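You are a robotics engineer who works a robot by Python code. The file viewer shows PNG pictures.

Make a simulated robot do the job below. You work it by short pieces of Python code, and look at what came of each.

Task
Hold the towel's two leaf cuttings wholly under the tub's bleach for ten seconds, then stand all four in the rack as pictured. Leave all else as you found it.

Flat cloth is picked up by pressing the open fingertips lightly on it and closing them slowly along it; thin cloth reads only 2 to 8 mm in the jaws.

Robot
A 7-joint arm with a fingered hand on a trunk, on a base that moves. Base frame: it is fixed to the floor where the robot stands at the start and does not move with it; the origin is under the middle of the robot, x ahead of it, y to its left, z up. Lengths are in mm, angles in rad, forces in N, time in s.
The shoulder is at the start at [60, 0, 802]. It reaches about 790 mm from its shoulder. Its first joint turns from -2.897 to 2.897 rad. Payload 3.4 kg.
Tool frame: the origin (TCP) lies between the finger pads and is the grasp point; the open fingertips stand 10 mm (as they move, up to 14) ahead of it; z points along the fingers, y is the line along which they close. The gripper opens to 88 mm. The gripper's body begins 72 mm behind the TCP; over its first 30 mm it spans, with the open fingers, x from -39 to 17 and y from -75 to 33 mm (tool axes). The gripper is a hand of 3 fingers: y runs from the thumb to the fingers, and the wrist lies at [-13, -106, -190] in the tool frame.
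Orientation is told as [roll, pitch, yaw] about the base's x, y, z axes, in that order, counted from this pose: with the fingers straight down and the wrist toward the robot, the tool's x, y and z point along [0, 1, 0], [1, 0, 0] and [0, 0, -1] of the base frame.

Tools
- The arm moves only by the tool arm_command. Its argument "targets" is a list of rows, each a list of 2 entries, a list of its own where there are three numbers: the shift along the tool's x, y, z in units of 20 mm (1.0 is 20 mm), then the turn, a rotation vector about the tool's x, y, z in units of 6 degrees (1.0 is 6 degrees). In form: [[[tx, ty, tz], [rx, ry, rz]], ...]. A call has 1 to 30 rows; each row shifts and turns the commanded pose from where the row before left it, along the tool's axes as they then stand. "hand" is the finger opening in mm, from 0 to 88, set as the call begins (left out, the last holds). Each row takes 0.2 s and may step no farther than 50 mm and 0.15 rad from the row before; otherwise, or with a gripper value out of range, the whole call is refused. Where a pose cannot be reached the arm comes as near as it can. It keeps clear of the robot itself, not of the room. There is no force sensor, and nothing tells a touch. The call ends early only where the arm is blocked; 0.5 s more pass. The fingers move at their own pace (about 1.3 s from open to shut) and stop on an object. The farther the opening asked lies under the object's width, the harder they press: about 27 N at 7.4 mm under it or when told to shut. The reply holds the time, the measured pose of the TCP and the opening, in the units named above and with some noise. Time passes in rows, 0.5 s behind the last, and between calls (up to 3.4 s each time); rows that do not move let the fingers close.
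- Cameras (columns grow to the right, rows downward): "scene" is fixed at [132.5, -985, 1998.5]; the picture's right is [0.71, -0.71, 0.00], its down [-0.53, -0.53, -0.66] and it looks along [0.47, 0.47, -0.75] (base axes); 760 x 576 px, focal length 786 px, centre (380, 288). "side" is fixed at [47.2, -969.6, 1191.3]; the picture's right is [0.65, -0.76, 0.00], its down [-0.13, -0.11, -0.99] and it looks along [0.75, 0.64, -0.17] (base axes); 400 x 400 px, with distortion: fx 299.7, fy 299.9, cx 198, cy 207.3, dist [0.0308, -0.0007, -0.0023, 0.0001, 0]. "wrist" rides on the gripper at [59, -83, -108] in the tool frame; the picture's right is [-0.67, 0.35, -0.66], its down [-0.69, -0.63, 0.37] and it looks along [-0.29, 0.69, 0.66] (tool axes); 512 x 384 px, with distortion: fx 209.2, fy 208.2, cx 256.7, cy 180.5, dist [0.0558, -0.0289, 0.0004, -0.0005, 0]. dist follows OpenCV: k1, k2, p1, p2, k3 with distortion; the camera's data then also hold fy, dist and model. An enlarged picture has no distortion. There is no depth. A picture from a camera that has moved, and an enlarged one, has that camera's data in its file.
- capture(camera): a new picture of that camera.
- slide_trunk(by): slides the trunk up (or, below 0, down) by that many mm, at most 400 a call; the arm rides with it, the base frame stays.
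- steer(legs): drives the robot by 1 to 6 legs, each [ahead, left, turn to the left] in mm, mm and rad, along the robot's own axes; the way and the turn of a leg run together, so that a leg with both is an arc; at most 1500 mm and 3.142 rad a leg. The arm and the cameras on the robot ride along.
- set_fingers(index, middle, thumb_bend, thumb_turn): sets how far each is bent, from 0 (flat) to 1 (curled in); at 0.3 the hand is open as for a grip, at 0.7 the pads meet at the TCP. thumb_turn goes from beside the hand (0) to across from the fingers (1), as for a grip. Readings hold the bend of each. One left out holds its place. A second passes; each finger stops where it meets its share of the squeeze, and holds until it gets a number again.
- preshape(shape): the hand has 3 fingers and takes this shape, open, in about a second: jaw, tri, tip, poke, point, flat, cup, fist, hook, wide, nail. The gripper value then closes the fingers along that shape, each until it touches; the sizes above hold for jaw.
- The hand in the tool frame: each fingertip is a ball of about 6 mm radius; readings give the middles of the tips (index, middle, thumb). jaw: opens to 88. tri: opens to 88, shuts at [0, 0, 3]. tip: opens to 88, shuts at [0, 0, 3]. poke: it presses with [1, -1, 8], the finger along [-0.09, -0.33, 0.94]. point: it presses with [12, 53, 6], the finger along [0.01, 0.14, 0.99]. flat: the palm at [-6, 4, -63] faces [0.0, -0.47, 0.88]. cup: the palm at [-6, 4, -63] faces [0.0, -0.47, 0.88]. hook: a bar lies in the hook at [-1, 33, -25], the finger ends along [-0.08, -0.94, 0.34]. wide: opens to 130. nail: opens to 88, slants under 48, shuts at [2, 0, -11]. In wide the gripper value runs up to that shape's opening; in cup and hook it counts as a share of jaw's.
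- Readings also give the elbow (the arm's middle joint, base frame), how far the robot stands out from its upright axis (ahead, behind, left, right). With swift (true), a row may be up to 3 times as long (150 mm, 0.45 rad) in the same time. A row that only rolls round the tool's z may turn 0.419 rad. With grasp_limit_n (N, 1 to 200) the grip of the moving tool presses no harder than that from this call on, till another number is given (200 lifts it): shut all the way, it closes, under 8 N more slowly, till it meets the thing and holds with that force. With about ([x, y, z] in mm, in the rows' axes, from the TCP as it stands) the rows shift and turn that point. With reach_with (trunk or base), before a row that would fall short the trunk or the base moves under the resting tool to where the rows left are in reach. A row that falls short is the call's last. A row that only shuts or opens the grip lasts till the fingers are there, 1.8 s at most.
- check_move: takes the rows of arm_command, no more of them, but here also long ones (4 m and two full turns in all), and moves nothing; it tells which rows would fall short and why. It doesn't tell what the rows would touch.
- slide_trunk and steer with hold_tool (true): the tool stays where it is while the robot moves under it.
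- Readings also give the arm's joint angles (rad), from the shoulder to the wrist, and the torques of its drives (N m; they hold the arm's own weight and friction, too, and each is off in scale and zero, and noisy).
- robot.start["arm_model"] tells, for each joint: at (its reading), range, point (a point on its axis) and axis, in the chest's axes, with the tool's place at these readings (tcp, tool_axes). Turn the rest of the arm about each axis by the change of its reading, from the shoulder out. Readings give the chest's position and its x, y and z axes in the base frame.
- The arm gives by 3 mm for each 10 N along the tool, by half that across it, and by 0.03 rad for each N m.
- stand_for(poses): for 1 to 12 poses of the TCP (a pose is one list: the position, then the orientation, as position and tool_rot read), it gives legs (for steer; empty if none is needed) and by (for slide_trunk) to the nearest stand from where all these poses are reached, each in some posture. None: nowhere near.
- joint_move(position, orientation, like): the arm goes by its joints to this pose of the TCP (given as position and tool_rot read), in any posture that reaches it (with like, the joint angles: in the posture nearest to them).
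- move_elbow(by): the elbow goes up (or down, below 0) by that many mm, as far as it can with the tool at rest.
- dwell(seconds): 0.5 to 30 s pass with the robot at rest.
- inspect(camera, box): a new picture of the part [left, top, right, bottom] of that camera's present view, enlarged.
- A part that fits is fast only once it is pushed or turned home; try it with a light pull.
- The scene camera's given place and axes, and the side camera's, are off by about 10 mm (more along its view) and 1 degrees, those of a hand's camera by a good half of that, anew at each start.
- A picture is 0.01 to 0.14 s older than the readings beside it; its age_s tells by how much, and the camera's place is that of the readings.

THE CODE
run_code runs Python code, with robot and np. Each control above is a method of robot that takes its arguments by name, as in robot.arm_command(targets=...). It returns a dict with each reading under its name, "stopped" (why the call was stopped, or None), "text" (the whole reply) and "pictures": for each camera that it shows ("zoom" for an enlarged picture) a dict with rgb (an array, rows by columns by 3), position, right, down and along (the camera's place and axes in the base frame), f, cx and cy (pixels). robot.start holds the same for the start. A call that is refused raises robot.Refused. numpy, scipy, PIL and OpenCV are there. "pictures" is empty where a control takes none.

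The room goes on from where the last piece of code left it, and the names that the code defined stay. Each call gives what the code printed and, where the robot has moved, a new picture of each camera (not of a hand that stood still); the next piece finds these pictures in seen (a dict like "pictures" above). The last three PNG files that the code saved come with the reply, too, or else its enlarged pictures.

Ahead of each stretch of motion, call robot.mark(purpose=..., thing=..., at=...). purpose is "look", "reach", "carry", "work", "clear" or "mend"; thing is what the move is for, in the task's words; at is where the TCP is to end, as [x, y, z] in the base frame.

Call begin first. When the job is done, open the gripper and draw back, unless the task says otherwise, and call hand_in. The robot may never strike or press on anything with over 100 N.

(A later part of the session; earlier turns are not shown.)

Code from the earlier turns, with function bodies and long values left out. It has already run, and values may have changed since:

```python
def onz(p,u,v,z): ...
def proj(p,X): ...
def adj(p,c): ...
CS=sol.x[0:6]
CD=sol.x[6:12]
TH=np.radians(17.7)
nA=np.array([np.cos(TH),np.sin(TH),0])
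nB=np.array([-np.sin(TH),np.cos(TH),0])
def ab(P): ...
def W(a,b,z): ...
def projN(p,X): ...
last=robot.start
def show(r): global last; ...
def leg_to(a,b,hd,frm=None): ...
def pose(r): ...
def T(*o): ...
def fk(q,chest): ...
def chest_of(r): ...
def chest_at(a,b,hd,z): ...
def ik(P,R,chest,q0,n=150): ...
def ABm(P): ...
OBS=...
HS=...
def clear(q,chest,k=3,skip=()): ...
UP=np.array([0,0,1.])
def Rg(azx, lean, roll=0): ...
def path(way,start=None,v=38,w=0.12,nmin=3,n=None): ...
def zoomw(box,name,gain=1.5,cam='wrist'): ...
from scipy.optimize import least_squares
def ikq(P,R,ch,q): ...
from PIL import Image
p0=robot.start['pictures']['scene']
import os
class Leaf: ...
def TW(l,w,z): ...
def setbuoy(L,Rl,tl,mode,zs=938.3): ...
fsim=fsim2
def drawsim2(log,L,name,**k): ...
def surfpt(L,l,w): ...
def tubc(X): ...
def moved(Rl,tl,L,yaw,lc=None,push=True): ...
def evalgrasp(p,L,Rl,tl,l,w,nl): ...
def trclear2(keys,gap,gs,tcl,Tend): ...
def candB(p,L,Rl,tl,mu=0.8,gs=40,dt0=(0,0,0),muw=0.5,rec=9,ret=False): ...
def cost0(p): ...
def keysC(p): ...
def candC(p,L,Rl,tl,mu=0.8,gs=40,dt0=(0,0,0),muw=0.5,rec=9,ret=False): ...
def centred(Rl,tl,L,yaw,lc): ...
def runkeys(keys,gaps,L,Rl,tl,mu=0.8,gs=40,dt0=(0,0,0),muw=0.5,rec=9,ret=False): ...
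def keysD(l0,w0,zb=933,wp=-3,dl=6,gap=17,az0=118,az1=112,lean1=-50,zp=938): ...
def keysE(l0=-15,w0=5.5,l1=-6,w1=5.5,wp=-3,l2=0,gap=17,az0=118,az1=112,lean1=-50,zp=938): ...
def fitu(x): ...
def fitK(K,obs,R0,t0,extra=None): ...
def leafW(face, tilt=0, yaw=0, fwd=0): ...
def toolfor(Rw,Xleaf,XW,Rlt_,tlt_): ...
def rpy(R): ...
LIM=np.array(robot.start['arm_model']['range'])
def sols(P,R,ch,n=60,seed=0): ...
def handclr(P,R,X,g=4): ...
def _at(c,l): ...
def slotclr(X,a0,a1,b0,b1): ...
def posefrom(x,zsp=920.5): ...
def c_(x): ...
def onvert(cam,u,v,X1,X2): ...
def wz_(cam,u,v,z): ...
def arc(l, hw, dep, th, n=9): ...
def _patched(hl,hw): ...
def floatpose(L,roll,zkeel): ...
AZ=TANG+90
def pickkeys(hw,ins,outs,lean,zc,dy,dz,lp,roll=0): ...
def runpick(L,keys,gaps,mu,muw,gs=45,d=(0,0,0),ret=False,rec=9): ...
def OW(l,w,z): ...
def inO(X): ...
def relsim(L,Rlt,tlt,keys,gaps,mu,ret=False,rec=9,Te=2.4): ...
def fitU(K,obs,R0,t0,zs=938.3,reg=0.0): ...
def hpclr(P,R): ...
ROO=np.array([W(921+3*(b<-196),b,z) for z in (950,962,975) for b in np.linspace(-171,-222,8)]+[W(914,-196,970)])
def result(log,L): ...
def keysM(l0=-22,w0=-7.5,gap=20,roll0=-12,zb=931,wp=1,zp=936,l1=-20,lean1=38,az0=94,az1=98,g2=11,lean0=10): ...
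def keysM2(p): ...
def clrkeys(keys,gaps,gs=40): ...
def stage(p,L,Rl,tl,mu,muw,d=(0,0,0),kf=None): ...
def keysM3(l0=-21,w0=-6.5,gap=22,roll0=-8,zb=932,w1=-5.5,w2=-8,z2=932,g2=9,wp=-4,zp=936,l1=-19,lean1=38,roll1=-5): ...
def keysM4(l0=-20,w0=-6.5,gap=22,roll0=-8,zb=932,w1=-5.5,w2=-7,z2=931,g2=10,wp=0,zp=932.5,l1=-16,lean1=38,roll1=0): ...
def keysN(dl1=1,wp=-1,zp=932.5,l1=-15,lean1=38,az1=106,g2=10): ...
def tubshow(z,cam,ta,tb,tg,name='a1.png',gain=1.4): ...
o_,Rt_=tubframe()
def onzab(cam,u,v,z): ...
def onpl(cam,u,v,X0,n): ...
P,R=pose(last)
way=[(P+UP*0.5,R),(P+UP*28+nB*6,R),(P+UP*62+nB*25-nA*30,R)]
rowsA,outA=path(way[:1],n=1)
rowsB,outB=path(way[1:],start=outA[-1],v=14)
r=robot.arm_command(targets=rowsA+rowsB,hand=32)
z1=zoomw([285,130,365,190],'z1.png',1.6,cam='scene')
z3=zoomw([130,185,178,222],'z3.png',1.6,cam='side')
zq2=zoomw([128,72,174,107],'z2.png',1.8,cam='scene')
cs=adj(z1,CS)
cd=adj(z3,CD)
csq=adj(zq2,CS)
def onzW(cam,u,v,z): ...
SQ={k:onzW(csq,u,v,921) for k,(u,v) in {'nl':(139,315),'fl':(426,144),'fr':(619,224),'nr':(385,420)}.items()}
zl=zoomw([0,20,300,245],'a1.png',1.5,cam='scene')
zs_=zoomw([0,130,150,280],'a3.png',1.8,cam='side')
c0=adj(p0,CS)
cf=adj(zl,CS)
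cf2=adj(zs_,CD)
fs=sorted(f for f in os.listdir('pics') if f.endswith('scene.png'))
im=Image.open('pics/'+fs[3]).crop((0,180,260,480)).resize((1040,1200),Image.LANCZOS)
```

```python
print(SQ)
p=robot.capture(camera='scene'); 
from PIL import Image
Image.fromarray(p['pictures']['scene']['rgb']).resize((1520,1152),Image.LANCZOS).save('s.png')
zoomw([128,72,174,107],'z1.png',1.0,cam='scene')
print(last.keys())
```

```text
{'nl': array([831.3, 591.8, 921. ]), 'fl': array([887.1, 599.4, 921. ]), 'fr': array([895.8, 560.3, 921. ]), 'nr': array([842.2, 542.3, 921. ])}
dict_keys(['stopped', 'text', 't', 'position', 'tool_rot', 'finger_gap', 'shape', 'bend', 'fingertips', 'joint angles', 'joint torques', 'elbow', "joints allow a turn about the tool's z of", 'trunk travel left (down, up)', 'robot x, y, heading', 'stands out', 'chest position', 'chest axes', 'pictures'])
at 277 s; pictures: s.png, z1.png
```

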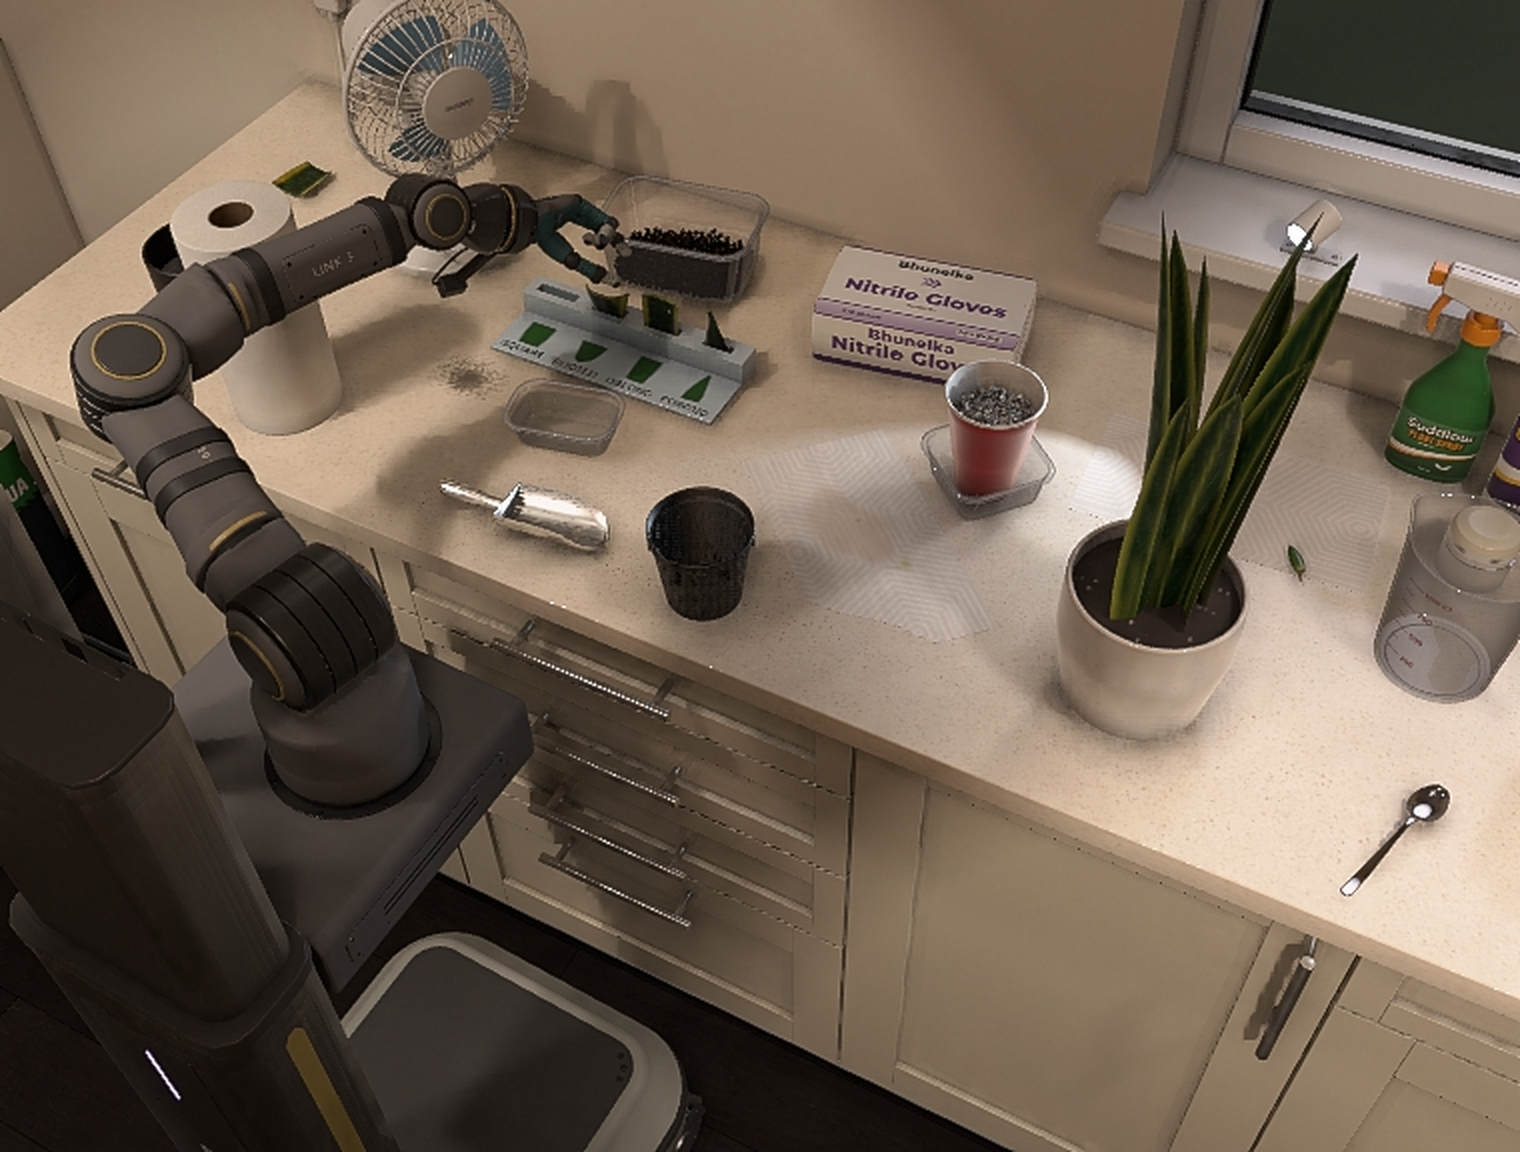

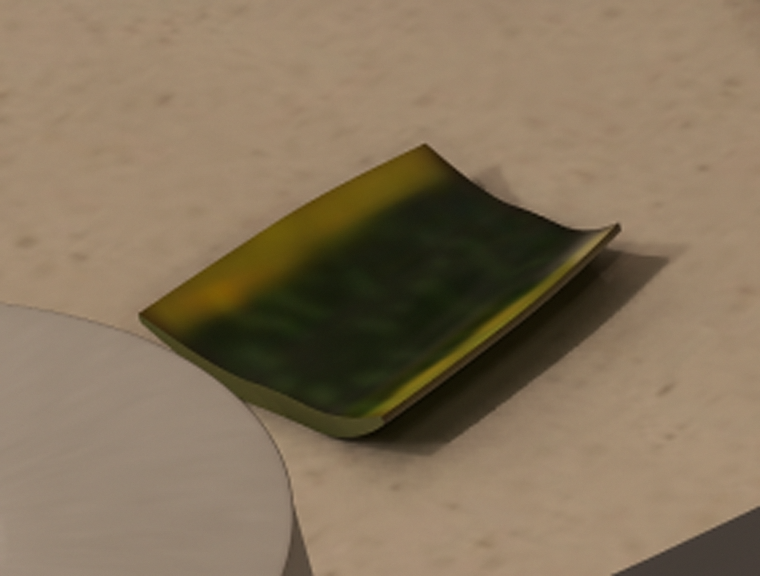

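```python
zf1=zoomw([140,0,300,150],'z1.png',1.3,cam='scene')
ps=robot.capture(camera='side')['pictures']['side']
Image.fromarray(ps['rgb']).resize((1200,1200),Image.LANCZOS).save('s.png')
zf2=zoomw([70,120,170,220],'z2.png',1.3,cam='side')
print(zf1['rgb'].shape,zf2['rgb'].shape)
```

```text
(576, 760, 3) (800, 800, 3)
at 277 s; pictures: z1.png, s.png, z2.png
```

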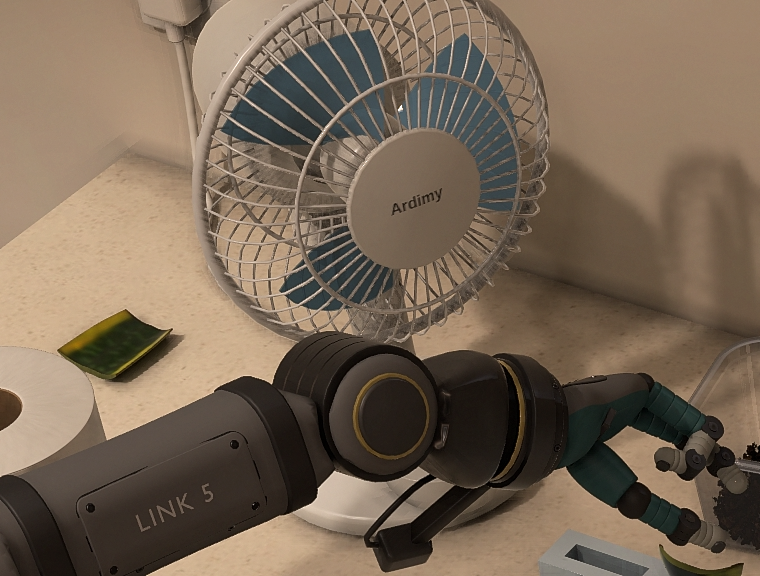

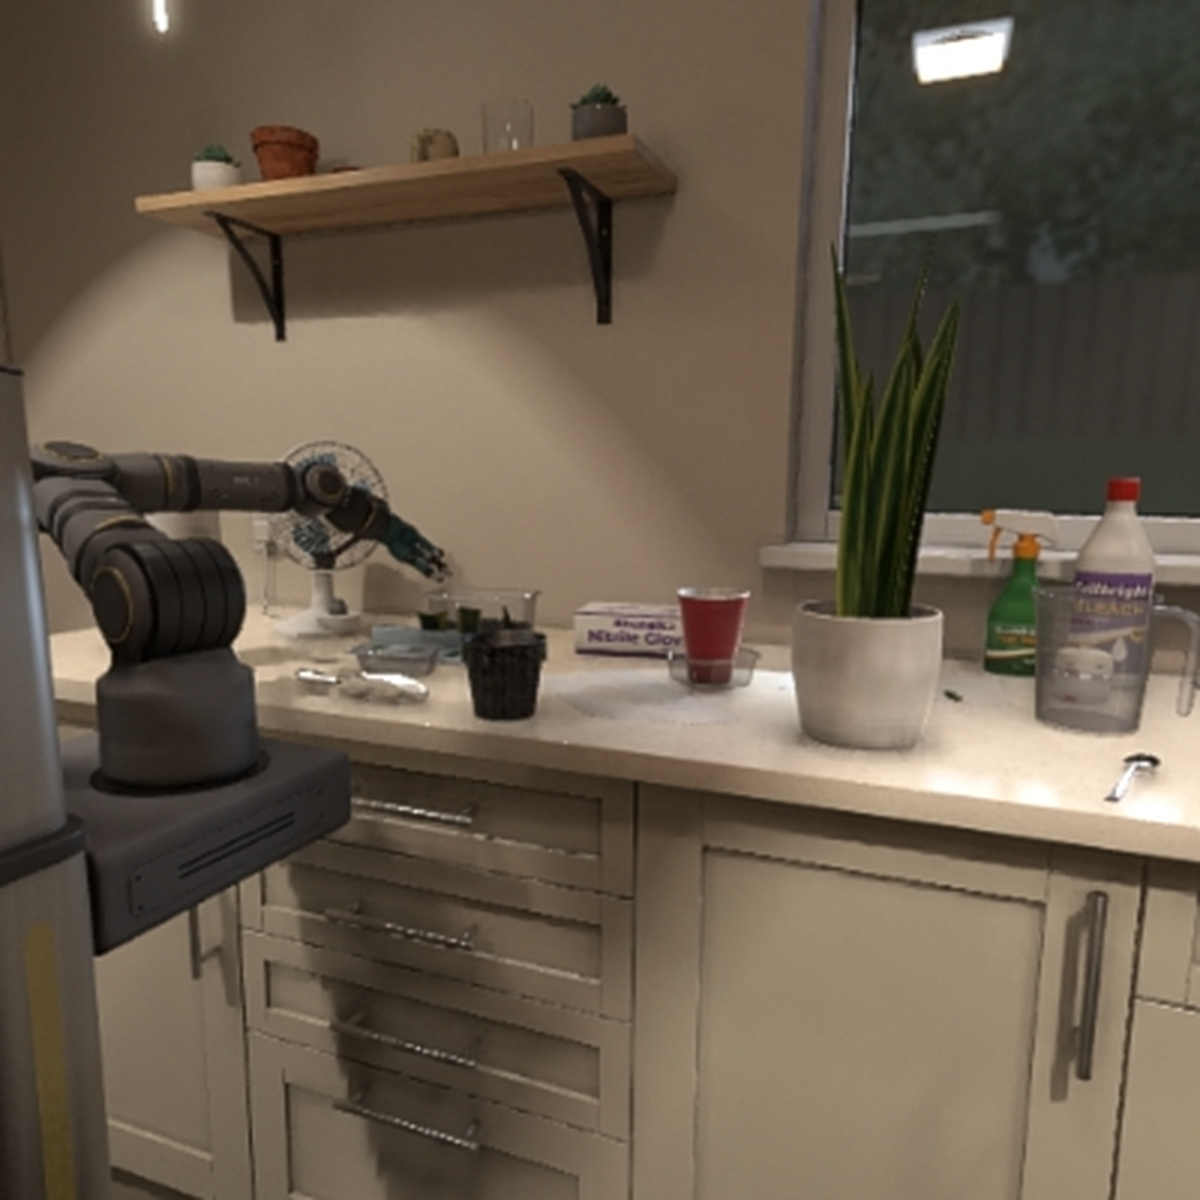

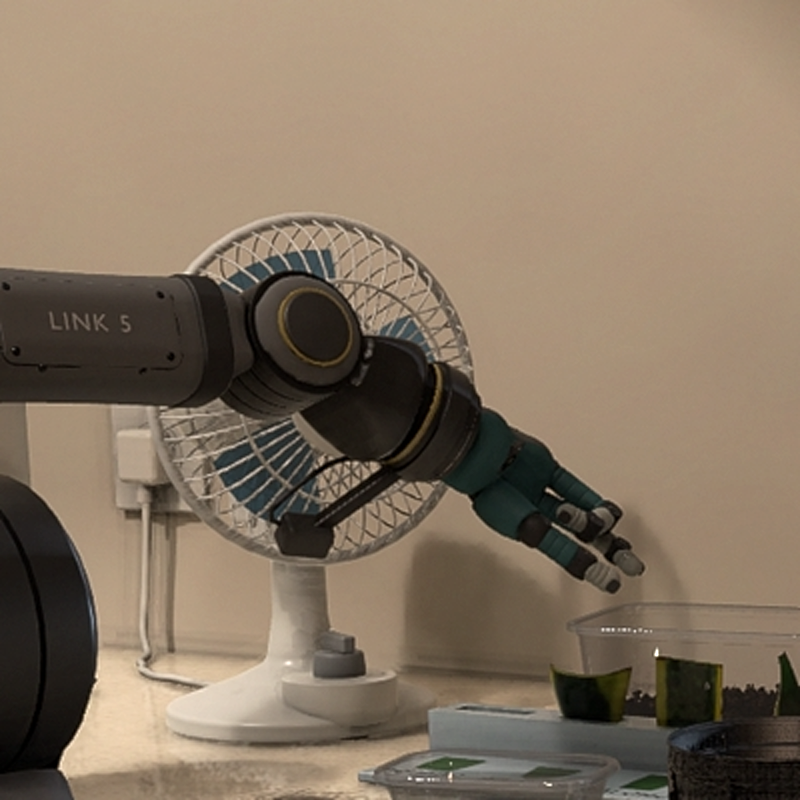

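```python
cs=adj(zf1,CS); cd=adj(zf2,CD)
P1=[(199,180),(204,230),(225,275),(260,315),(300,337),(213,110),(240,55),(285,5),(544,100),(520,35),(488,3)]
P2=[(310,217),(250,229),(203,261),(154,410),(167,468),(202,518),(260,553),(310,560),(380,546),(429,503),(469,360),(438,292),(379,232)]
def ring(x,n=400):
    az,el=x[3],x[4]; nn=np.array([np.cos(az)*np.cos(el),np.sin(az)*np.cos(el),np.sin(el)]); e1=np.cross(nn,[0,0,1]); e1/=np.linalg.norm(e1); e2=np.cross(nn,e1)
    t=np.linspace(0,2*np.pi,n)[:,None]; Q=x[:3]+x[5]*(np.cos(t)*e1+np.sin(t)*e2); return Q,nn
def f(x):
    Q,nn=ring(x,2000); X=np.array([W(*q) for q in Q]); res=[]
    for cam,PP in ((cs,P1),(cd,P2)):
        u,v=projN(cam,X)
        for a_,b_ in PP: res.append(np.hypot(u-a_,v-b_).min())
    return res
o=least_squares(f,[990,50,1130,np.radians(-120),0,115],x_scale=[10,10,10,.1,.1,10],diff_step=1e-3); print(o.x[:3],np.degrees(o.x[3:5]),o.x[5],np.round(o.fun))
Q,FN=ring(o.x,13); print(Q.round()); FC=o.x[:3].copy(); FR=o.x[5]
for d in (30,40,50,60): print(d,proj(cs,W(*(FC+FN*d))))
for d in (60,100,140): print(-d,proj(cs,W(*(FC-FN*d))))
```

```text
[ 980.3   32.6 1122.6] [-114.7    0. ] 105.96946523309255 [2. 1. 3. 0. 2. 1. 1. 4. 2. 0. 3. 0. 1. 1. 1. 3. 3. 1. 2. 0. 3. 2. 2. 3.]
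[[ 884.   77. 1123.]
 [ 897.   71. 1070.]
 [ 932.   55. 1031.]
 [ 980.   33. 1017.]
 [1028.   11. 1031.]
 [1064.   -6. 1070.]
 [1077.  -12. 1123.]
 [1064.   -6. 1176.]
 [1028.   11. 1214.]
 [ 980.   33. 1229.]
 [ 932.   55. 1214.]
 [ 897.   71. 1176.]
 [ 884.   77. 1123.]]
30 [403.6 184.1]
40 [412.9 191.9]
50 [422.3 199.8]
60 [431.7 207.7]
-60 [322.6 115.8]
-100 [288.1  86.7]
-140 [254.4  58.4]
at 277 s; pictures: none, as the robot has not moved
```

```python
def fan2(Q):
    d=Q-FC; ax=d@FN; rad=np.linalg.norm(d-ax[:,None]*FN,axis=1)
    # cage: rounded disc
    dc=np.hypot(np.maximum(rad-70,0),np.maximum(np.abs(ax)-6,0))-42
    dm=np.hypot(np.maximum(rad-30,0),np.maximum(np.abs(ax+90)-45,0))-22
    dp=np.where(Q[:,2]<1100,np.hypot(Q[:,0]-1010,Q[:,1]-95)-35,999)
    return np.minimum(np.minimum(dc,dm),dp)
OBS['fan']=fan2
OBS['lwall']=lambda Q: 620-Q[:,1]
zq3=zoomw([134,77,168,102],'z1.png',2.0,cam='scene')
print(zq3['rgb'].shape,zq3['f'])
```

```text
(576, 760, 3) 12575.0
at 277 s; pictures: z1.png
```

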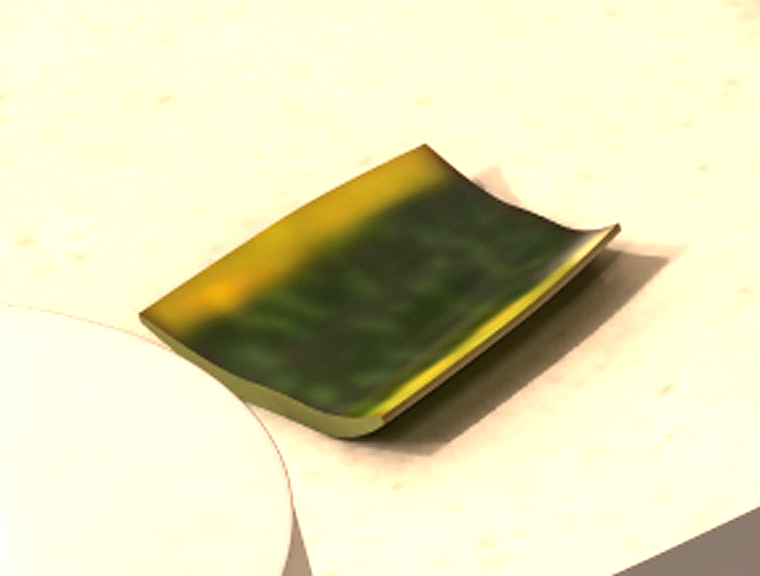

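```python
cq=adj(zq3,CS)
def ray(cam,u,v):
    d=np.array(cam['right'])*(u-cam['cx'])/cam['f']+np.array(cam['down'])*(v-cam['cy'])/cam['f']+np.array(cam['along']); return np.array(cam['position']),d/np.linalg.norm(d)
def onpl(cam,u,v,X0,n):
    p,d=ray(cam,u,v); return p+d*((X0-p)@n)/(d@n)
lowN=[(140,320),(175,351),(245,402),(300,426),(340,438),(365,435),(384,424)]
upN=[(140,314),(190,350),(240,378),(290,399),(335,416),(360,419),(382,417)]
upF=[(425,145),(455,172),(495,198),(540,217),(580,230),(600,229),(616,224)]
for h in (919,921,923):
    A=onzW(cq,140,315,h); B=onzW(cq,382,417,h); C=onzW(cq,425,145,h); D=onzW(cq,617,224,h)
    print(h,ab(A),ab(B),ab(C),ab(D),np.linalg.norm(A-B).round(1),np.linalg.norm(C-D).round(1))
    for nm,(X0,X1,pts) in dict(low=(A,B,lowN),up=(A,B,upN),far=(C,D,upF)).items():
        e=(X1-X0)/np.linalg.norm(X1-X0); n=np.cross(e,UP)
        Q=np.array([onpl(cq,u,v,X0,n) for u,v in pts]); print('  ',nm,np.c_[(Q-X0)@e,Q[:,2]].round(1).tolist())
for u,v in [(140,315),(210,268),(280,220),(350,179),(425,145),(382,417),(450,369),(520,316),(570,270),(617,224)]: print(ab(onzW(cq,u,v,921)))
```

```text
919 [974.1 313.3 919. ] [969.7 263.7 919. ] [1029.3  303.6  919. ] [1025.8  264.   919. ] 49.7 39.8
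   low [[-0.3, 918.0], [5.8, 914.7], [18.9, 910.4], [30.2, 910.3], [38.7, 911.3], [44.7, 914.0], [49.8, 917.8]]
   up [[0.1, 919.2], [9.4, 916.2], [19.3, 914.8], [29.6, 914.9], [39.0, 915.3], [44.6, 916.8], [49.7, 919.0]]
   far [[0.0, 919.0], [5.4, 916.1], [13.1, 914.2], [22.4, 914.1], [30.9, 914.8], [35.6, 916.6], [39.5, 918.9]]
921 [971.9 310.9 921. ] [967.6 261.4 921. ] [1027.1  301.2  921. ] [1023.6  261.7  921. ] 49.6 39.7
   low [[-0.3, 920.0], [5.8, 916.8], [18.9, 912.5], [30.1, 912.3], [38.7, 913.3], [44.6, 916.0], [49.7, 919.8]]
   up [[0.1, 921.2], [9.4, 918.2], [19.3, 916.8], [29.6, 916.9], [38.9, 917.3], [44.5, 918.8], [49.6, 921.0]]
   far [[0.0, 921.0], [5.4, 918.1], [13.1, 916.2], [22.4, 916.1], [30.8, 916.8], [35.5, 918.6], [39.5, 920.9]]
923 [969.8 308.5 923. ] [965.5 259.2 923. ] [1024.9  298.9  923. ] [1021.4  259.4  923. ] 49.6 39.6
   low [[-0.3, 922.0], [5.8, 918.8], [18.8, 914.5], [30.1, 914.3], [38.6, 915.3], [44.5, 918.0], [49.6, 921.8]]
   up [[0.1, 923.2], [9.4, 920.2], [19.2, 918.8], [29.5, 918.9], [38.8, 919.3], [44.4, 920.8], [49.6, 923.0]]
   far [[0.0, 923.0], [5.3, 920.1], [13.1, 918.2], [22.3, 918.1], [30.8, 918.8], [35.4, 920.6], [39.4, 922.9]]
[971.9 310.9 921. ]
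[986.4 309.4 921. ]
[1001.2  308.2  921. ]
[1014.7  305.7  921. ]
[1027.1  301.2  921. ]
[967.6 261.4 921. ]
[982.  260.2 921. ]
[997.7 259.6 921. ]
[1010.7  260.4  921. ]
[1023.6  261.7  921. ]
at 277 s; pictures: none, as the robot has not moved
```

```python
import time
_l=np.array([0,14,29,43,56.]); _h=np.array([24.8,24.7,24.4,22.7,19.85])
topS=arc(0,24.8,9.0,4.5); rootS=arc(56,19.85,9.2,4.5)
leS=np.c_[_l,_h,np.linspace(topS[0,2],rootS[0,2],5)]; riS=leS*[1,-1,1]
LS=Leaf(topS,rootS,leS,riS,th=4.5); print(LS.c,LS.m,topS.round(1),AZ)
KS=np.array([[0,24.8,9.0],[0,-24.8,9.0],[56,19.85,9.2],[56,-19.85,9.2]])
Rf,tf_=floatpose(LS,0,931.); print(setbuoy(LS,Rf,tf_,'box'))
t0=time.time()
for lean in (-20,0,20):
  for lp in (20,28):
    keys,gaps,gap=pickkeys(24.5,3.5,2.5,lean,10,6,2,lp)
    print(lean,lp,gap,[runpick(LS,keys,gaps,mu,0.5) for mu in (0.6,1.0)],round(time.time()-t0))
```

```text
[27.2  0.   4. ] 0.008926432932893203 [[  0.   24.8   8.5]
 [  0.   18.9   5.8]
 [  0.   12.8   3.8]
 [  0.    6.4   2.6]
 [  0.    0.    2.2]
 [  0.   -6.4   2.6]
 [  0.  -12.8   3.8]
 [  0.  -18.9   5.8]
 [  0.  -24.8   8.5]] 101.5
(np.float64(0.7826617856827056), array([ 0.8, -0. ,  0. ]))
-20 20 42.6 [(True, [18.6, 8.9], [1.0, -0.0, -0.2], [-0.0, 1.0, -0.2]), (True, [18.7, 19.1], [1.0, -0.0, -0.2], [-0.1, 0.9, -0.4])] 16
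-20 28 42.6 [(True, [26.9, 9.0], [1.0, -0.0, -0.3], [-0.1, 1.0, -0.3]), (True, [27.3, 19.0], [1.0, -0.0, -0.3], [-0.1, 0.9, -0.4])] 30
0 20 42.6 [(True, [19.9, 9.1], [1.0, -0.0, 0.1], [0.0, 1.0, -0.2]), (True, [19.5, 19.1], [1.0, -0.0, 0.1], [0.1, 0.9, -0.4])] 43
0 28 42.6 [(True, [28.1, 9.5], [1.0, -0.0, 0.0], [0.0, 1.0, -0.3]), (True, [28.2, 19.0], [1.0, -0.0, 0.0], [0.0, 0.9, -0.4])] 57
20 20 42.6 [(True, [20.9, 8.6], [0.9, -0.0, 0.4], [0.1, 1.0, -0.2]), (True, [20.7, 19.1], [0.9, -0.1, 0.4], [0.2, 0.9, -0.4])] 71
20 28 42.6 [(True, [29.4, 9.0], [0.9, -0.0, 0.4], [0.1, 1.0, -0.2]), (True, [29.4, 18.9], [0.9, -0.1, 0.3], [0.2, 0.9, -0.4])] 83
at 277 s; pictures: none, as the robot has not moved
```

```python
import os,copy
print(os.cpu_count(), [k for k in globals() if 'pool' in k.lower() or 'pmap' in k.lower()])
def eoe(top_l,az,G0,z0,lo,steps,w=0,lean=0,roll=0):
    # top end at tub l=top_l, root toward +l; outer tip centre at top_l+lo (lo<0)
    D=G0+12; c=top_l+lo+D/2; a=(az,lean,roll); P=np.array([c,w,z0])
    keys=[(0,P+[0,0,20],a),(0.9,P,a),(1.5,P,a)]; gaps=[(0,G0)]; t=1.5
    for g,dl,dz,dur,rest in steps:
        gaps.append((t,g)); P=P+[dl,0,dz]; keys+=[(t+0.15,keys[-1][1],a),(t+0.15+dur,P,a),(t+0.15+dur+rest,P,a)]; t+=0.15+dur+rest
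    return keys,gaps
Rf,tf_=floatpose(LS,0,931.); top_l=tf_[0]
keys,gaps=eoe(top_l,192.5,40,923,-7,[(22,6,5,0.4,0.4),(10,-3,12,0.4,0.3),(-6,0,8,0.4,0.2),(-6,0,40,0.6,0.1)])
t0=time.time(); log=runkeys(keys,gaps,LS,Rf,tf_,mu=0.6,muw=0.3,ret=True,rec=0.3); print(time.time()-t0,result(log,LS))
drawsim2(log,LS,'a1.png',ax=(0,2))
```

```text
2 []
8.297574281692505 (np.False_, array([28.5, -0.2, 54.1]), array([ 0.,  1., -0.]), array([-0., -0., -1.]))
at 277 s; pictures: none, as the robot has not moved
```

View a1.png

```text
The path a1.png is not an absolute path, it should start with `/`. Maybe you meant /a1.png?
```

```python
print(os.getcwd())
for e in log: print(round(e[0],1),np.round(e[1][:,0],2),np.round(e[1][:,2],2),np.round(e[2]),e[7].round(),e[8].round(),e[5].sum().round(2))
Image.open('a1.png').save('a2.png')
```

```text
/workdir/runs/start0
0.0 [ 1. -0. -0.] [ 0. -0.  1.] [-27.   0. 931.] [ -8.   0. 943.] [40. 40.] 1.45
0.3 [ 1.  -0.  -0.2] [ 0.2 -0.   1. ] [-26.   0. 933.] [ -8.   0. 936.] [40. 40.] 0.02
0.6 [ 1.  -0.  -0.3] [ 0.3 -0.   1. ] [-25.   0. 928.] [ -8.   0. 929.] [40. 40.] 0.08
0.9 [ 1.  0. -0.] [ 0. -0.  1.] [-26.   0. 912.] [ -8.   0. 923.] [40. 40.] 1.75
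1.2 [ 1.  0. -0.] [ 0. -0.  1.] [-26.   0. 912.] [ -8.   0. 923.] [40. 40.] 1.75
1.5 [ 1.  0. -0.] [ 0. -0.  1.] [-26.   0. 912.] [ -8.   0. 923.] [39. 40.] 1.75
1.8 [1. 0. 0.] [-0. -0.  1.] [-26.   0. 912.] [ -6.   0. 925.] [29. 34.] 1.11
2.1 [ 1.  0. -0.] [ 0. -0.  1.] [-27.   0. 914.] [ -2.   0. 928.] [22. 22.] 0.03
2.4 [ 1.  0. -0.] [ 0. -0.  1.] [-28.   0. 914.] [ -2.   0. 928.] [22. 22.] 0.02
2.7 [ 1.  0. -0.] [ 0. -0.  1.] [-31.   0. 917.] [ -3.   0. 931.] [12. 12.] 0.02
3.0 [ 1.  0. -0.] [ 0. -0.  1.] [-34.   0. 926.] [ -5.   0. 940.] [10. 10.] 0.05
3.3 [ 1.  0. -0.] [ 0. -0.  1.] [-34.   0. 926.] [ -5.   0. 940.] [10. 10.] 0.02
3.6 [ 1.  0. -0.] [0. 0. 1.] [-36.  -0. 929.] [ -5.   0. 943.] [-2. -2.] 0.01
3.9 [1. 0. 0.] [-0. -0.  1.] [-34.  -0. 931.] [ -5.   0. 948.] [-6. -6.] 0.0
4.2 [ 1.  0. -0.] [0. 0. 1.] [-34.  -0. 931.] [ -5.   0. 949.] [-6. -6.] 0.0
4.5 [1. 0. 0.] [-0.  0.  1.] [-34.  -0. 931.] [ -5.   0. 969.] [-6. -6.] 0.0
4.8 [ 1.  0. -0.] [0. 0. 1.] [-34.  -0. 931.] [ -5.   0. 988.] [-6. -6.] 0.0
5.0 [1. 0. 0.] [-0. -0.  1.] [-34.  -0. 931.] [ -5.   0. 988.] [-6. -6.] 0.0
at 277 s; pictures: none, as the robot has not moved
```

```python
def tipsT(P,a,g):
    R=Rt_.T@Rg(*a); S=fsim(g,g); C=P+S[:,:3]@R.T; return C[0],C[24]   # index, thumb
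print(tipsT(np.array([0,0,930.]),(192.5,0,-10),40),tipsT(np.array([0,0,930.]),(192.5,0,0),10))
def place(th,a,g):
    # TCP so that the thumb centre is at th
    return np.array(th,float)-tipsT(np.zeros(3),a,g)[1]
def eoe2(top_l,stages,w=0,az=192.5,lean=0):
    # stages: (gap, thumb l rel. to top end, thumb z, roll, dur, rest)
    g,l,z,ro,dur,rest=stages[0]; a=(az,lean,ro); P=place([top_l+l,w,z],a,g)
    keys=[(0,P+[0,0,28],a),(dur,P,a),(dur+rest,P,a)]; gaps=[(0,g)]; t=dur+rest
    for g,l,z,ro,dur,rest in stages[1:]:
        gaps.append((t,g)); a=(az,lean,ro); P=place([top_l+l,w,z],a,max(g,4.5))
        keys+=[(t+0.1,keys[-1][1],keys[-1][2]),(t+0.1+dur,P,a),(t+0.1+dur+rest,P,a)]; t+=0.1+dur+rest
    return keys,gaps
st=[(38,-8,921,-8,0.9,0.3),(22,10,926,-6,0.4,0.3),(10,16,938,0,0.4,0.3),(-6,18,950,0,0.4,0.2),(-6,18,990,0,0.6,0.1)]
keys,gaps=eoe2(top_l,st)
log=runkeys(keys,gaps,LS,Rf,tf_,mu=0.6,muw=0.3,ret=True,rec=0.22); print(result(log,LS))
drawsim2(log,LS,'a1.png',ax=(0,2)); Image.open('a1.png').save('a2.png')
```

```text
(array([-25.2,  -0. , 923. ]), array([ 26.2,   0. , 931.3])) (array([-11. ,   0. , 927.5]), array([ 11. ,  -0. , 926.7]))
(np.False_, array([27.2, -0.5, 59.4]), array([-0.1,  1. ,  0. ]), array([-0.,  0., -1.]))
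at 277 s; pictures: none, as the robot has not moved
```

```python
def place(th,a,g): return np.array(th,float)-tipsT(np.zeros(3),a,g)[0]
keys,gaps=eoe2(top_l,st)
log=runkeys(keys,gaps,LS,Rf,tf_,mu=0.6,muw=0.3,ret=True,rec=0.25); print(result(log,LS))
drawsim2(log,LS,'a1.png',ax=(0,2),s=2.0)
```

```text
(np.False_, array([21.9,  0.2, 58.7]), array([0., 1., 0.]), array([ 0.,  0., -1.]))
at 277 s; pictures: a1.png
```

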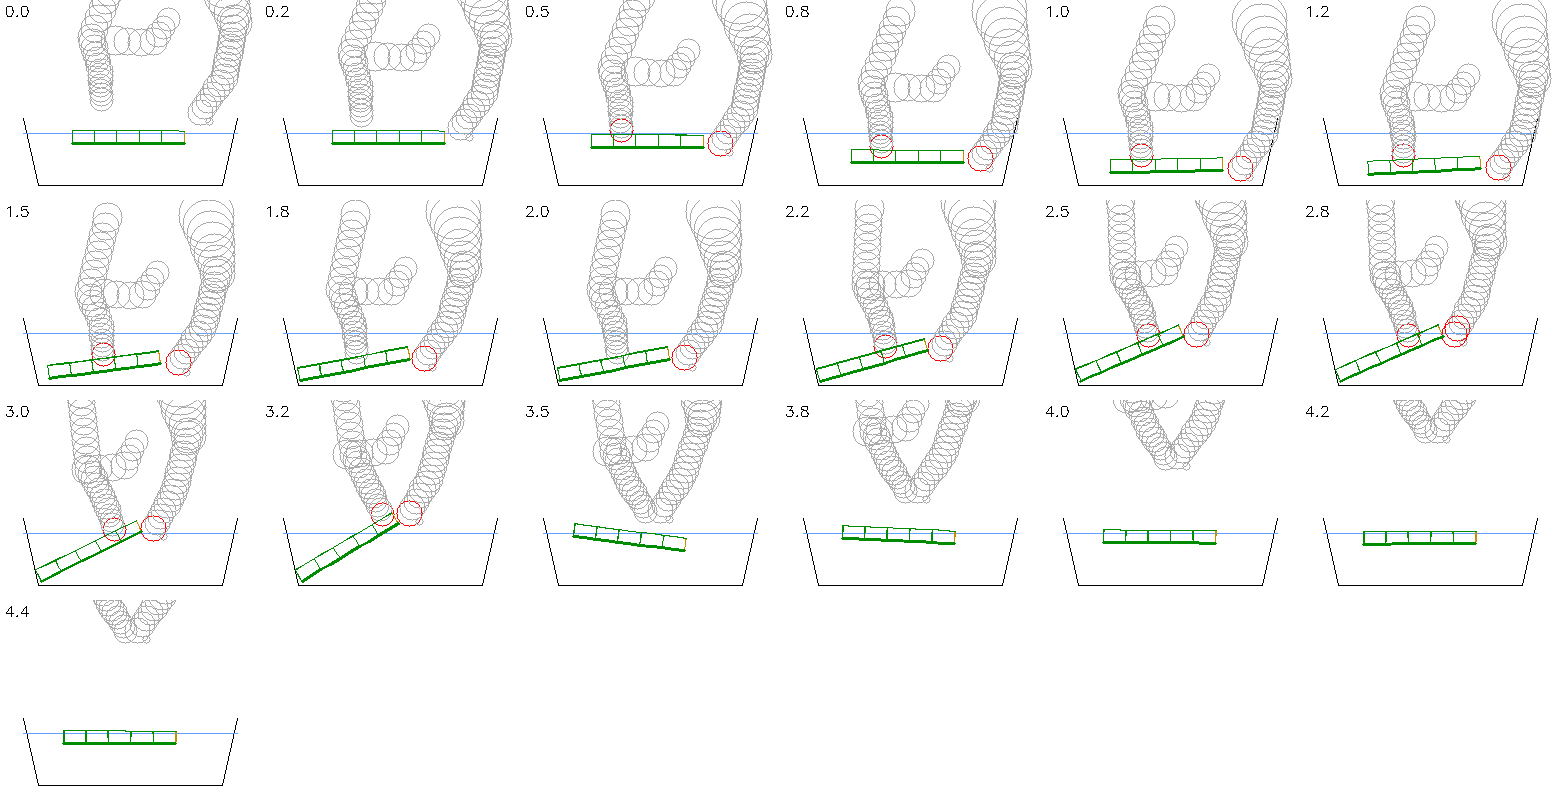

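```python
tl0=tf_+[12,0,0]
st=[(44,-11,920,-9,1.0,1.0),(24,10,924,-8,0.4,0.5),(11,18,936,0,0.4,0.3),(-6,20,948,0,0.4,0.2),(-6,20,990,0,0.6,0.1)]
keys,gaps=eoe2(tl0[0],st)
log=runkeys(keys,gaps,LS,Rf,tl0,mu=0.6,muw=0.3,ret=True,rec=0.3); print(result(log,LS))
drawsim2(log,LS,'a1.png',ax=(0,2),s=2.0)
```

```text
(np.True_, array([32.5, -0. ,  1.9]), array([0. , 0.2, 1. ]), array([-0.1,  1. , -0.2]))
at 277 s; pictures: a1.png
```

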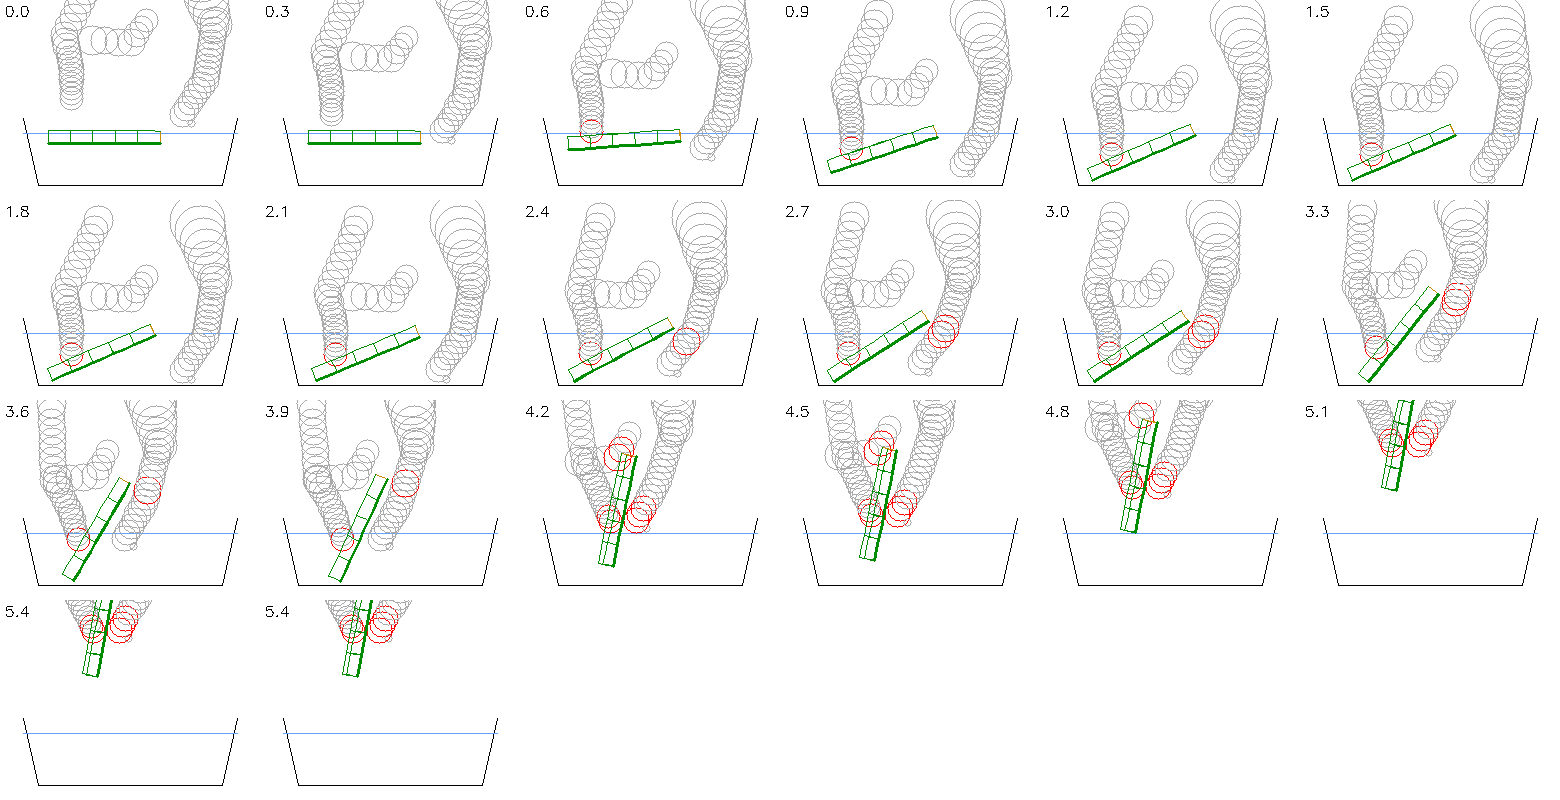

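```python
print(last['stands out'],last['robot x, y, heading'],last['chest position'],last['trunk travel left (down, up)'],LIM.round(2).tolist())
q0=np.array(last['joint angles']); ch0=chest_of(last); CZ=last['chest position'][2]
print('shoulder',ab(fk(q0,ch0)[2][1]))
SC=W(998.6,285,924)
for (sa,sb,hd) in [(310,120,0),(310,190,0),(300,150,10),(295,60,10)]:
  ch=chest_at(sa,sb,hd,CZ)
  for az,lean in [(-4.8,0),(-4.8,20),(175.2,-30)]:
    R=Rg(az,lean,0); S=sols(SC,R,ch,30); out=[]
    for mg,q in S:
        c=clear(q,ch,1,('counter',))[0]; out.append((min(mg*200,c[0]),round(mg,2),c,np.round(q,2).tolist(),ab(fk(q,ch)[2][3]).round().tolist()))
    out.sort(key=lambda x:-x[0]); print((sa,sb,hd),az,lean,len(S)); 
    for o in out[:2]: print('   ',o[1:])
```

```text
[632.0, 262.0, 303.0, 261.0] [369.2, -177.5, 0.281] [368.4, -179.5, 1070.1] [-545.0, 45.0] [[-2.86, 2.86], [-1.47, 2.06], [-2.57, 2.57], [0.03, 2.57], [-2.86, 2.86], [-2.01, 2.01], [-3.0, 3.0]]
shoulder [ 356.7 -285.4 1070.4]
(310, 120, 0) -4.8 0 0
(310, 120, 0) -4.8 20 0
(310, 120, 0) 175.2 -30 18
    (np.float64(0.91), (23, 'fan', 13), [-0.41, 1.09, -0.62, 0.94, -1.72, -0.94, 0.96], [602.0, 199.0, 1165.0])
    (np.float64(0.83), (23, 'fan', 13), [-0.37, 1.07, -0.51, 0.94, 1.33, 0.9, -2.17], [603.0, 191.0, 1170.0])
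(310, 190, 0) -4.8 0 0
(310, 190, 0) -4.8 20 0
(310, 190, 0) 175.2 -30 17
    (np.float64(0.95), (23, 'fan', 13), [-0.3, 1.08, -0.64, 0.98, -1.68, -1.04, 0.84], [608.0, 242.0, 1169.0])
    (np.float64(0.75), (23, 'fan', 13), [-0.12, 1.0, -0.25, 0.98, 1.12, 0.9, -2.25], [607.0, 210.0, 1182.0])
(300, 150, 10) -4.8 0 0
(300, 150, 10) -4.8 20 0
(300, 150, 10) 175.2 -30 18
    (np.float64(0.83), (23, 'fan', 13), [-0.14, 1.13, -0.63, 0.86, -1.71, -1.01, 0.94], [601.0, 218.0, 1155.0])
    (np.float64(0.83), (23, 'fan', 13), [0.07, 1.06, -0.12, 0.86, 0.96, 0.85, -2.12], [602.0, 181.0, 1168.0])
(295, 60, 10) -4.8 0 0
(295, 60, 10) -4.8 20 0
(295, 60, 10) 175.2 -30 16
    (np.float64(0.6), (20, 'roll', 6), [-0.35, 1.39, -1.19, 0.63, -1.26, -1.09, 1.2], [594.0, 172.0, 1104.0])
    (np.float64(0.6), (4, 'roll', 6), [-0.23, 1.24, -0.62, 0.63, -1.79, -0.93, 1.2], [597.0, 153.0, 1128.0])
at 277 s; pictures: none, as the robot has not moved
```

```python
print(np.round(HS).tolist())
for az,lean in [(-4.8,35),(-4.8,45)]:
    print(az,lean,len(sols(SC,Rg(az,lean),chest_at(320,190,0,CZ),20)))
ch=chest_at(305,150,0,CZ)
for lean in (-20,-25,-30,-35,-40):
    R=Rg(175.2,lean); q=ikq(SC,R,ch,np.array([-0.3,1.08,-0.64,0.98,-1.68,-1.04,0.84])); q2=ikq(SC,R,ch,np.array([-0.37,1.07,-0.51,0.94,1.33,0.9,-2.17]))
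    print(lean,np.round(q,2),clear(q,ch,3,('counter',)),ab(fk(q,ch)[2][5]),np.round(q2,2))
ch=chest_of(last)
for nm,P,R in [('rel',TW(0,-7,940),Rg(102.5,-30,-15)),('e12',TW(0,0,928),Rg(12.5,0,-9)),('e192',TW(0,0,928),Rg(192.5,0,9)),('ins',W(927,-128,958),Rg(90,0))]:
    S=sols(P,R,ch,30); print(nm)
    for mg,q in S[:8]: print('   ',round(mg,2),np.round(q,2).tolist(),clear(q,ch,1,('counter','tub','rack'))[0],ab(fk(q,ch)[2][3]).round().tolist())
```

```text
[[-13.0, -106.0, -190.0, 56.0], [-13.0, -82.0, -158.0, 48.0], [-13.0, -58.0, -126.0, 44.0], [-8.0, -35.0, -92.0, 27.0], [-5.0, -5.0, -75.0, 22.0], [-2.0, 25.0, -58.0, 19.0], [59.0, -83.0, -108.0, 20.0], [45.0, -95.0, -125.0, 22.0], [0.0, -38.0, -60.0, 14.0], [0.0, -38.0, -35.0, 11.0], [-2.0, 48.0, -32.0, 14.0]]
-4.8 35 13
-4.8 45 11
-20 [-0.2  1.3 -0.7  0.4 -1.8 -1.2  1.3] [(-4, 'fan', 13), (23, 'roll', 6), (50, 'bowl', 6)] [ 936.9  183.8 1106.7] [-0.2  1.3 -0.6  0.4  1.2  1.2 -1.8]
-25 [-0.3  1.2 -0.7  0.7 -1.8 -1.1  1.1] [(11, 'fan', 13), (44, 'roll', 6), (56, 'bowl', 19)] [ 921.2  185.1 1101.4] [-0.3  1.2 -0.5  0.7  1.3  1.1 -2. ]
-30 [-0.4  1.1 -0.6  0.9 -1.7 -1.   0.9] [(23, 'fan', 13), (50, 'bowl', 19), (51, 'roll', 7)] [ 906.1  186.4 1094.8] [-0.3  1.1 -0.5  0.9  1.3  0.9 -2.2]
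-35 [-0.4  1.1 -0.6  1.1 -1.6 -0.9  0.8] [(28, 'fan', 13), (44, 'bowl', 20), (54, 'roll', 7)] [ 891.5  187.6 1086.8] [-0.3  1.  -0.5  1.1  1.4  0.8 -2.4]
-40 [-0.4  1.  -0.6  1.2 -1.5 -0.8  0.6] [(35, 'fan', 13), (38, 'bowl', 20), (55, 'roll', 7)] [ 877.8  188.8 1077.6] [-0.3  1.  -0.4  1.2  1.5  0.8 -2.6]
rel
    0.16 [1.37, -1.26, 1.61, 2.4, 2.19, 0.44, -1.55] (21, 'scoop', 19) [349.0, -35.0, 1148.0]
    0.16 [1.92, -0.26, 2.29, 2.4, 0.98, -0.5, -1.0] (21, 'scoop', 19) [413.0, -213.0, 1317.0]
    0.16 [-1.77, 1.22, -1.52, 2.4, 2.22, 0.41, -1.61] (21, 'scoop', 19) [350.0, -38.0, 1159.0]
    0.16 [-1.11, 0.23, -0.73, 2.4, 1.0, -0.53, -1.03] (21, 'scoop', 19) [416.0, -222.0, 1318.0]
    0.16 [-0.99, 0.21, -0.6, 2.4, -2.14, 0.55, 2.08] (21, 'scoop', 19) [420.0, -230.0, 1319.0]
    0.16 [0.74, 0.42, 1.18, 2.4, -2.14, 0.92, 1.73] (21, 'scoop', 19) [464.0, -345.0, 1303.0]
    0.16 [0.94, 0.89, 1.44, 2.4, 0.88, -1.26, -1.69] (21, 'scoop', 19) [501.0, -436.0, 1230.0]
    0.16 [-0.88, 0.2, -0.49, 2.4, -2.13, 0.57, 2.05] (21, 'scoop', 19) [422.0, -236.0, 1320.0]
e12
    0.76 [-0.85, 0.55, -0.45, 1.81, -0.63, 1.1, 2.13] (57, 'roll', 13) [478.0, -177.0, 1277.0]
    0.76 [-0.67, 0.51, -0.24, 1.81, -0.74, 1.16, 2.2] (57, 'roll', 13) [487.0, -198.0, 1281.0]
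    0.76 [-0.95, 0.58, -0.58, 1.81, -0.56, 1.07, 2.08] (57, 'roll', 13) [472.0, -165.0, 1273.0]
    0.67 [-1.48, 1.39, -1.54, 1.81, 0.66, 1.12, 1.21] (48, 'roll', 10) [423.0, -35.0, 1116.0]
    0.56 [-0.49, 0.5, -0.02, 1.81, 2.3, -1.21, -0.88] (57, 'roll', 13) [496.0, -217.0, 1282.0]
    0.56 [-1.48, 1.5, -1.61, 1.81, 0.79, 1.18, 1.13] (47, 'roll', 10) [423.0, -32.0, 1089.0]
    0.53 [-1.47, 1.52, -1.62, 1.81, -2.34, -1.19, -2.03] (47, 'roll', 10) [424.0, -32.0, 1086.0]
    0.52 [0.16, 0.65, 0.78, 1.81, -1.19, 1.49, 2.43] (57, 'roll', 13) [535.0, -296.0, 1263.0]
e192
    0.89 [0.34, 0.57, 0.4, 1.62, 0.29, 1.12, -1.95] (55, 'scoop', 23) [518.0, -333.0, 1272.0]
    0.87 [0.2, 0.55, 0.23, 1.62, 0.39, 1.14, -2.01] (55, 'scoop', 23) [518.0, -316.0, 1275.0]
    0.74 [-0.31, 0.58, -0.43, 1.62, 0.73, 1.26, -2.23] (55, 'scoop', 23) [522.0, -252.0, 1272.0]
    0.73 [-0.34, 0.58, -0.46, 1.62, 0.75, 1.27, -2.23] (55, 'scoop', 23) [522.0, -249.0, 1271.0]
    0.62 [-0.58, 0.69, -0.81, 1.62, 0.95, 1.39, -2.34] (55, 'scoop', 23) [527.0, -210.0, 1256.0]
    0.57 [0.92, 1.46, 1.66, 1.62, -1.01, 1.43, -1.12] (55, 'blackpot', 6) [534.0, -477.0, 1103.0]
    0.57 [0.92, 1.46, 1.66, 1.62, 2.13, -1.44, 2.02] (55, 'blackpot', 6) [534.0, -477.0, 1103.0]
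    0.5 [-0.73, 0.82, -1.05, 1.62, 1.12, 1.51, -2.41] (55, 'scoop', 23) [531.0, -178.0, 1235.0]
ins
    1.23 [-0.05, 0.73, 0.43, 1.33, -0.81, 0.62, 0.81] (4, 'soil', 23) [553.0, -268.0, 1245.0]
    1.23 [-0.3, 0.68, 0.05, 1.33, -0.42, 0.54, 0.59] (4, 'soil', 23) [541.0, -233.0, 1250.0]
    1.23 [-0.44, 0.69, -0.15, 1.33, -0.19, 0.52, 0.45] (4, 'soil', 23) [535.0, -214.0, 1250.0]
    1.23 [-0.36, 0.68, -0.03, 1.33, -0.32, 0.53, 0.54] (4, 'soil', 23) [538.0, -225.0, 1251.0]
    1.23 [-0.02, 0.73, 0.48, 1.33, -0.85, 0.63, 0.83] (4, 'soil', 23) [554.0, -272.0, 1243.0]
    1.23 [0.16, 0.83, 0.78, 1.33, -1.13, 0.75, 0.94] (4, 'soil', 23) [566.0, -302.0, 1229.0]
    1.21 [0.19, 0.85, 0.84, 1.33, -1.18, 0.77, 0.96] (4, 'soil', 23) [568.0, -307.0, 1225.0]
    1.2 [0.2, 0.86, 0.86, 1.33, -1.2, 0.78, 0.96] (4, 'soil', 23) [569.0, -309.0, 1223.0]
at 277 s; pictures: none, as the robot has not moved
```

```python
def darc(lg,frm,n=14):
    x,y,h=frm; out=[]
    for s in np.linspace(0,1,n):
        w=lg[2]*s
        V=np.eye(2)*s if abs(lg[2])<1e-6 else np.array([[np.sin(w),-(1-np.cos(w))],[1-np.cos(w),np.sin(w)]])/lg[2]
        d=V@np.array(lg[:2]); c,s_=np.cos(h),np.sin(h); P=np.array([x+c*d[0]-s_*d[1],y+s_*d[0]+c*d[1],0]); A=ABm(P[None])[0]
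        out.append((A[0],A[1],np.degrees(h+w-TH)))
    return out
def drive_chk(lg,q,frm=None,cz=None):
    frm=last['robot x, y, heading'] if frm is None else frm; cz=last['chest position'][2] if cz is None else cz
    return min(clear(q,chest_at(a,b,hd,cz),1)[0] for a,b,hd in darc(lg,frm,25))
def trace(way,start,q,ch,skip=('counter',),**k):
    rows,out=path(way,start=start,**k); w=(999,); mg=9; e=0
    for p,r_ in out:
        q,ep,er=ik(p,r_,ch,q); e=max(e,ep+er*300); w=min(w,clear(q,ch,1,skip)[0]); mg=min(mg,np.minimum(q-LIM[:,0],LIM[:,1]-q).min())
    print(len(rows),'rows',w,'err',round(e,1),'margin',round(mg,2),np.round(q,2).tolist(),'elbow',ab(fk(q,ch)[2][3]).round().tolist()); return q
for PT,RT in [(W(815,-135,1165),Rg(165,-30)),(W(830,-130,1150),Rg(160,-35))]:
  q1=trace([(W(860,-200,1100),Rg(125,-42,-2)),(PT,RT)],pose(last),q0,chest_of(last))
  for sa,sb,hd in [(305,110,-2),(305,80,-8),(305,140,-10)]:
    lg=leg_to(sa,sb,hd); ch=chest_at(sa,sb,hd,CZ); print((sa,sb,hd),np.round(lg,2),drive_chk(lg,q1))
    P1_,R1_=fk(q1,ch)[:2]
    q2=trace([(W(950,290,1040),Rg(175.2,-30)),(W(998,285,945),Rg(175.2,-30)),(SC,Rg(175.2,-30))],(P1_,R1_),q1,ch)
```

```text
11 rows (71, 'roll', 10) err 0.1 margin 0.32 [1.63, -0.18, 1.72, 1.62, 0.78, 0.91, -1.67] elbow [395.0, -237.0, 1326.0]
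(305, 110, -2) [ -5.  391.4  -0. ] (55, 'fan', 23)
10 rows (22, 'fan', 13) err 0.1 margin 0.18 [2.64, -1.17, 2.39, 0.87, 1.53, 0.99, -2.13] elbow [599.0, 197.0, 1150.0]
(305, 80, -8) [-23.  360.9  -0.1] (50, 'fan', 23)
10 rows (17, 'roll', 6) err 0.1 margin 0.16 [2.51, -1.2, 2.41, 0.78, 1.48, 0.94, -2.03] elbow [598.0, 170.0, 1141.0]
(305, 140, -10) [-35.4 420.3  -0.1] (52, 'fan', 23)
10 rows (22, 'fan', 13) err 0.1 margin 0.15 [2.55, -1.15, 2.41, 0.89, 1.52, 1.01, -2.17] elbow [600.0, 210.0, 1154.0]
10 rows (72, 'roll', 10) err 0.1 margin 0.33 [1.53, -0.21, 1.68, 1.7, 0.78, 0.72, -1.65] elbow [391.0, -228.0, 1324.0]
(305, 110, -2) [ -5.  391.4  -0. ] (34, 'fan', 23)
9 rows (22, 'fan', 13) err 0.1 margin 0.14 [2.66, -1.15, 2.43, 0.87, 1.49, 0.97, -2.13] elbow [599.0, 195.0, 1152.0]
(305, 80, -8) [-23.  360.9  -0.1] (29, 'fan', 23)
10 rows (16, 'roll', 6) err 0.1 margin 0.12 [2.52, -1.19, 2.44, 0.78, 1.45, 0.93, -2.03] elbow [598.0, 168.0, 1143.0]
(305, 140, -10) [-35.4 420.3  -0.1] (30, 'fan', 23)
9 rows (22, 'fan', 13) err 0.1 margin 0.11 [2.56, -1.14, 2.45, 0.89, 1.48, 0.99, -2.17] elbow [600.0, 207.0, 1156.0]
at 277 s; pictures: none, as the robot has not moved
```

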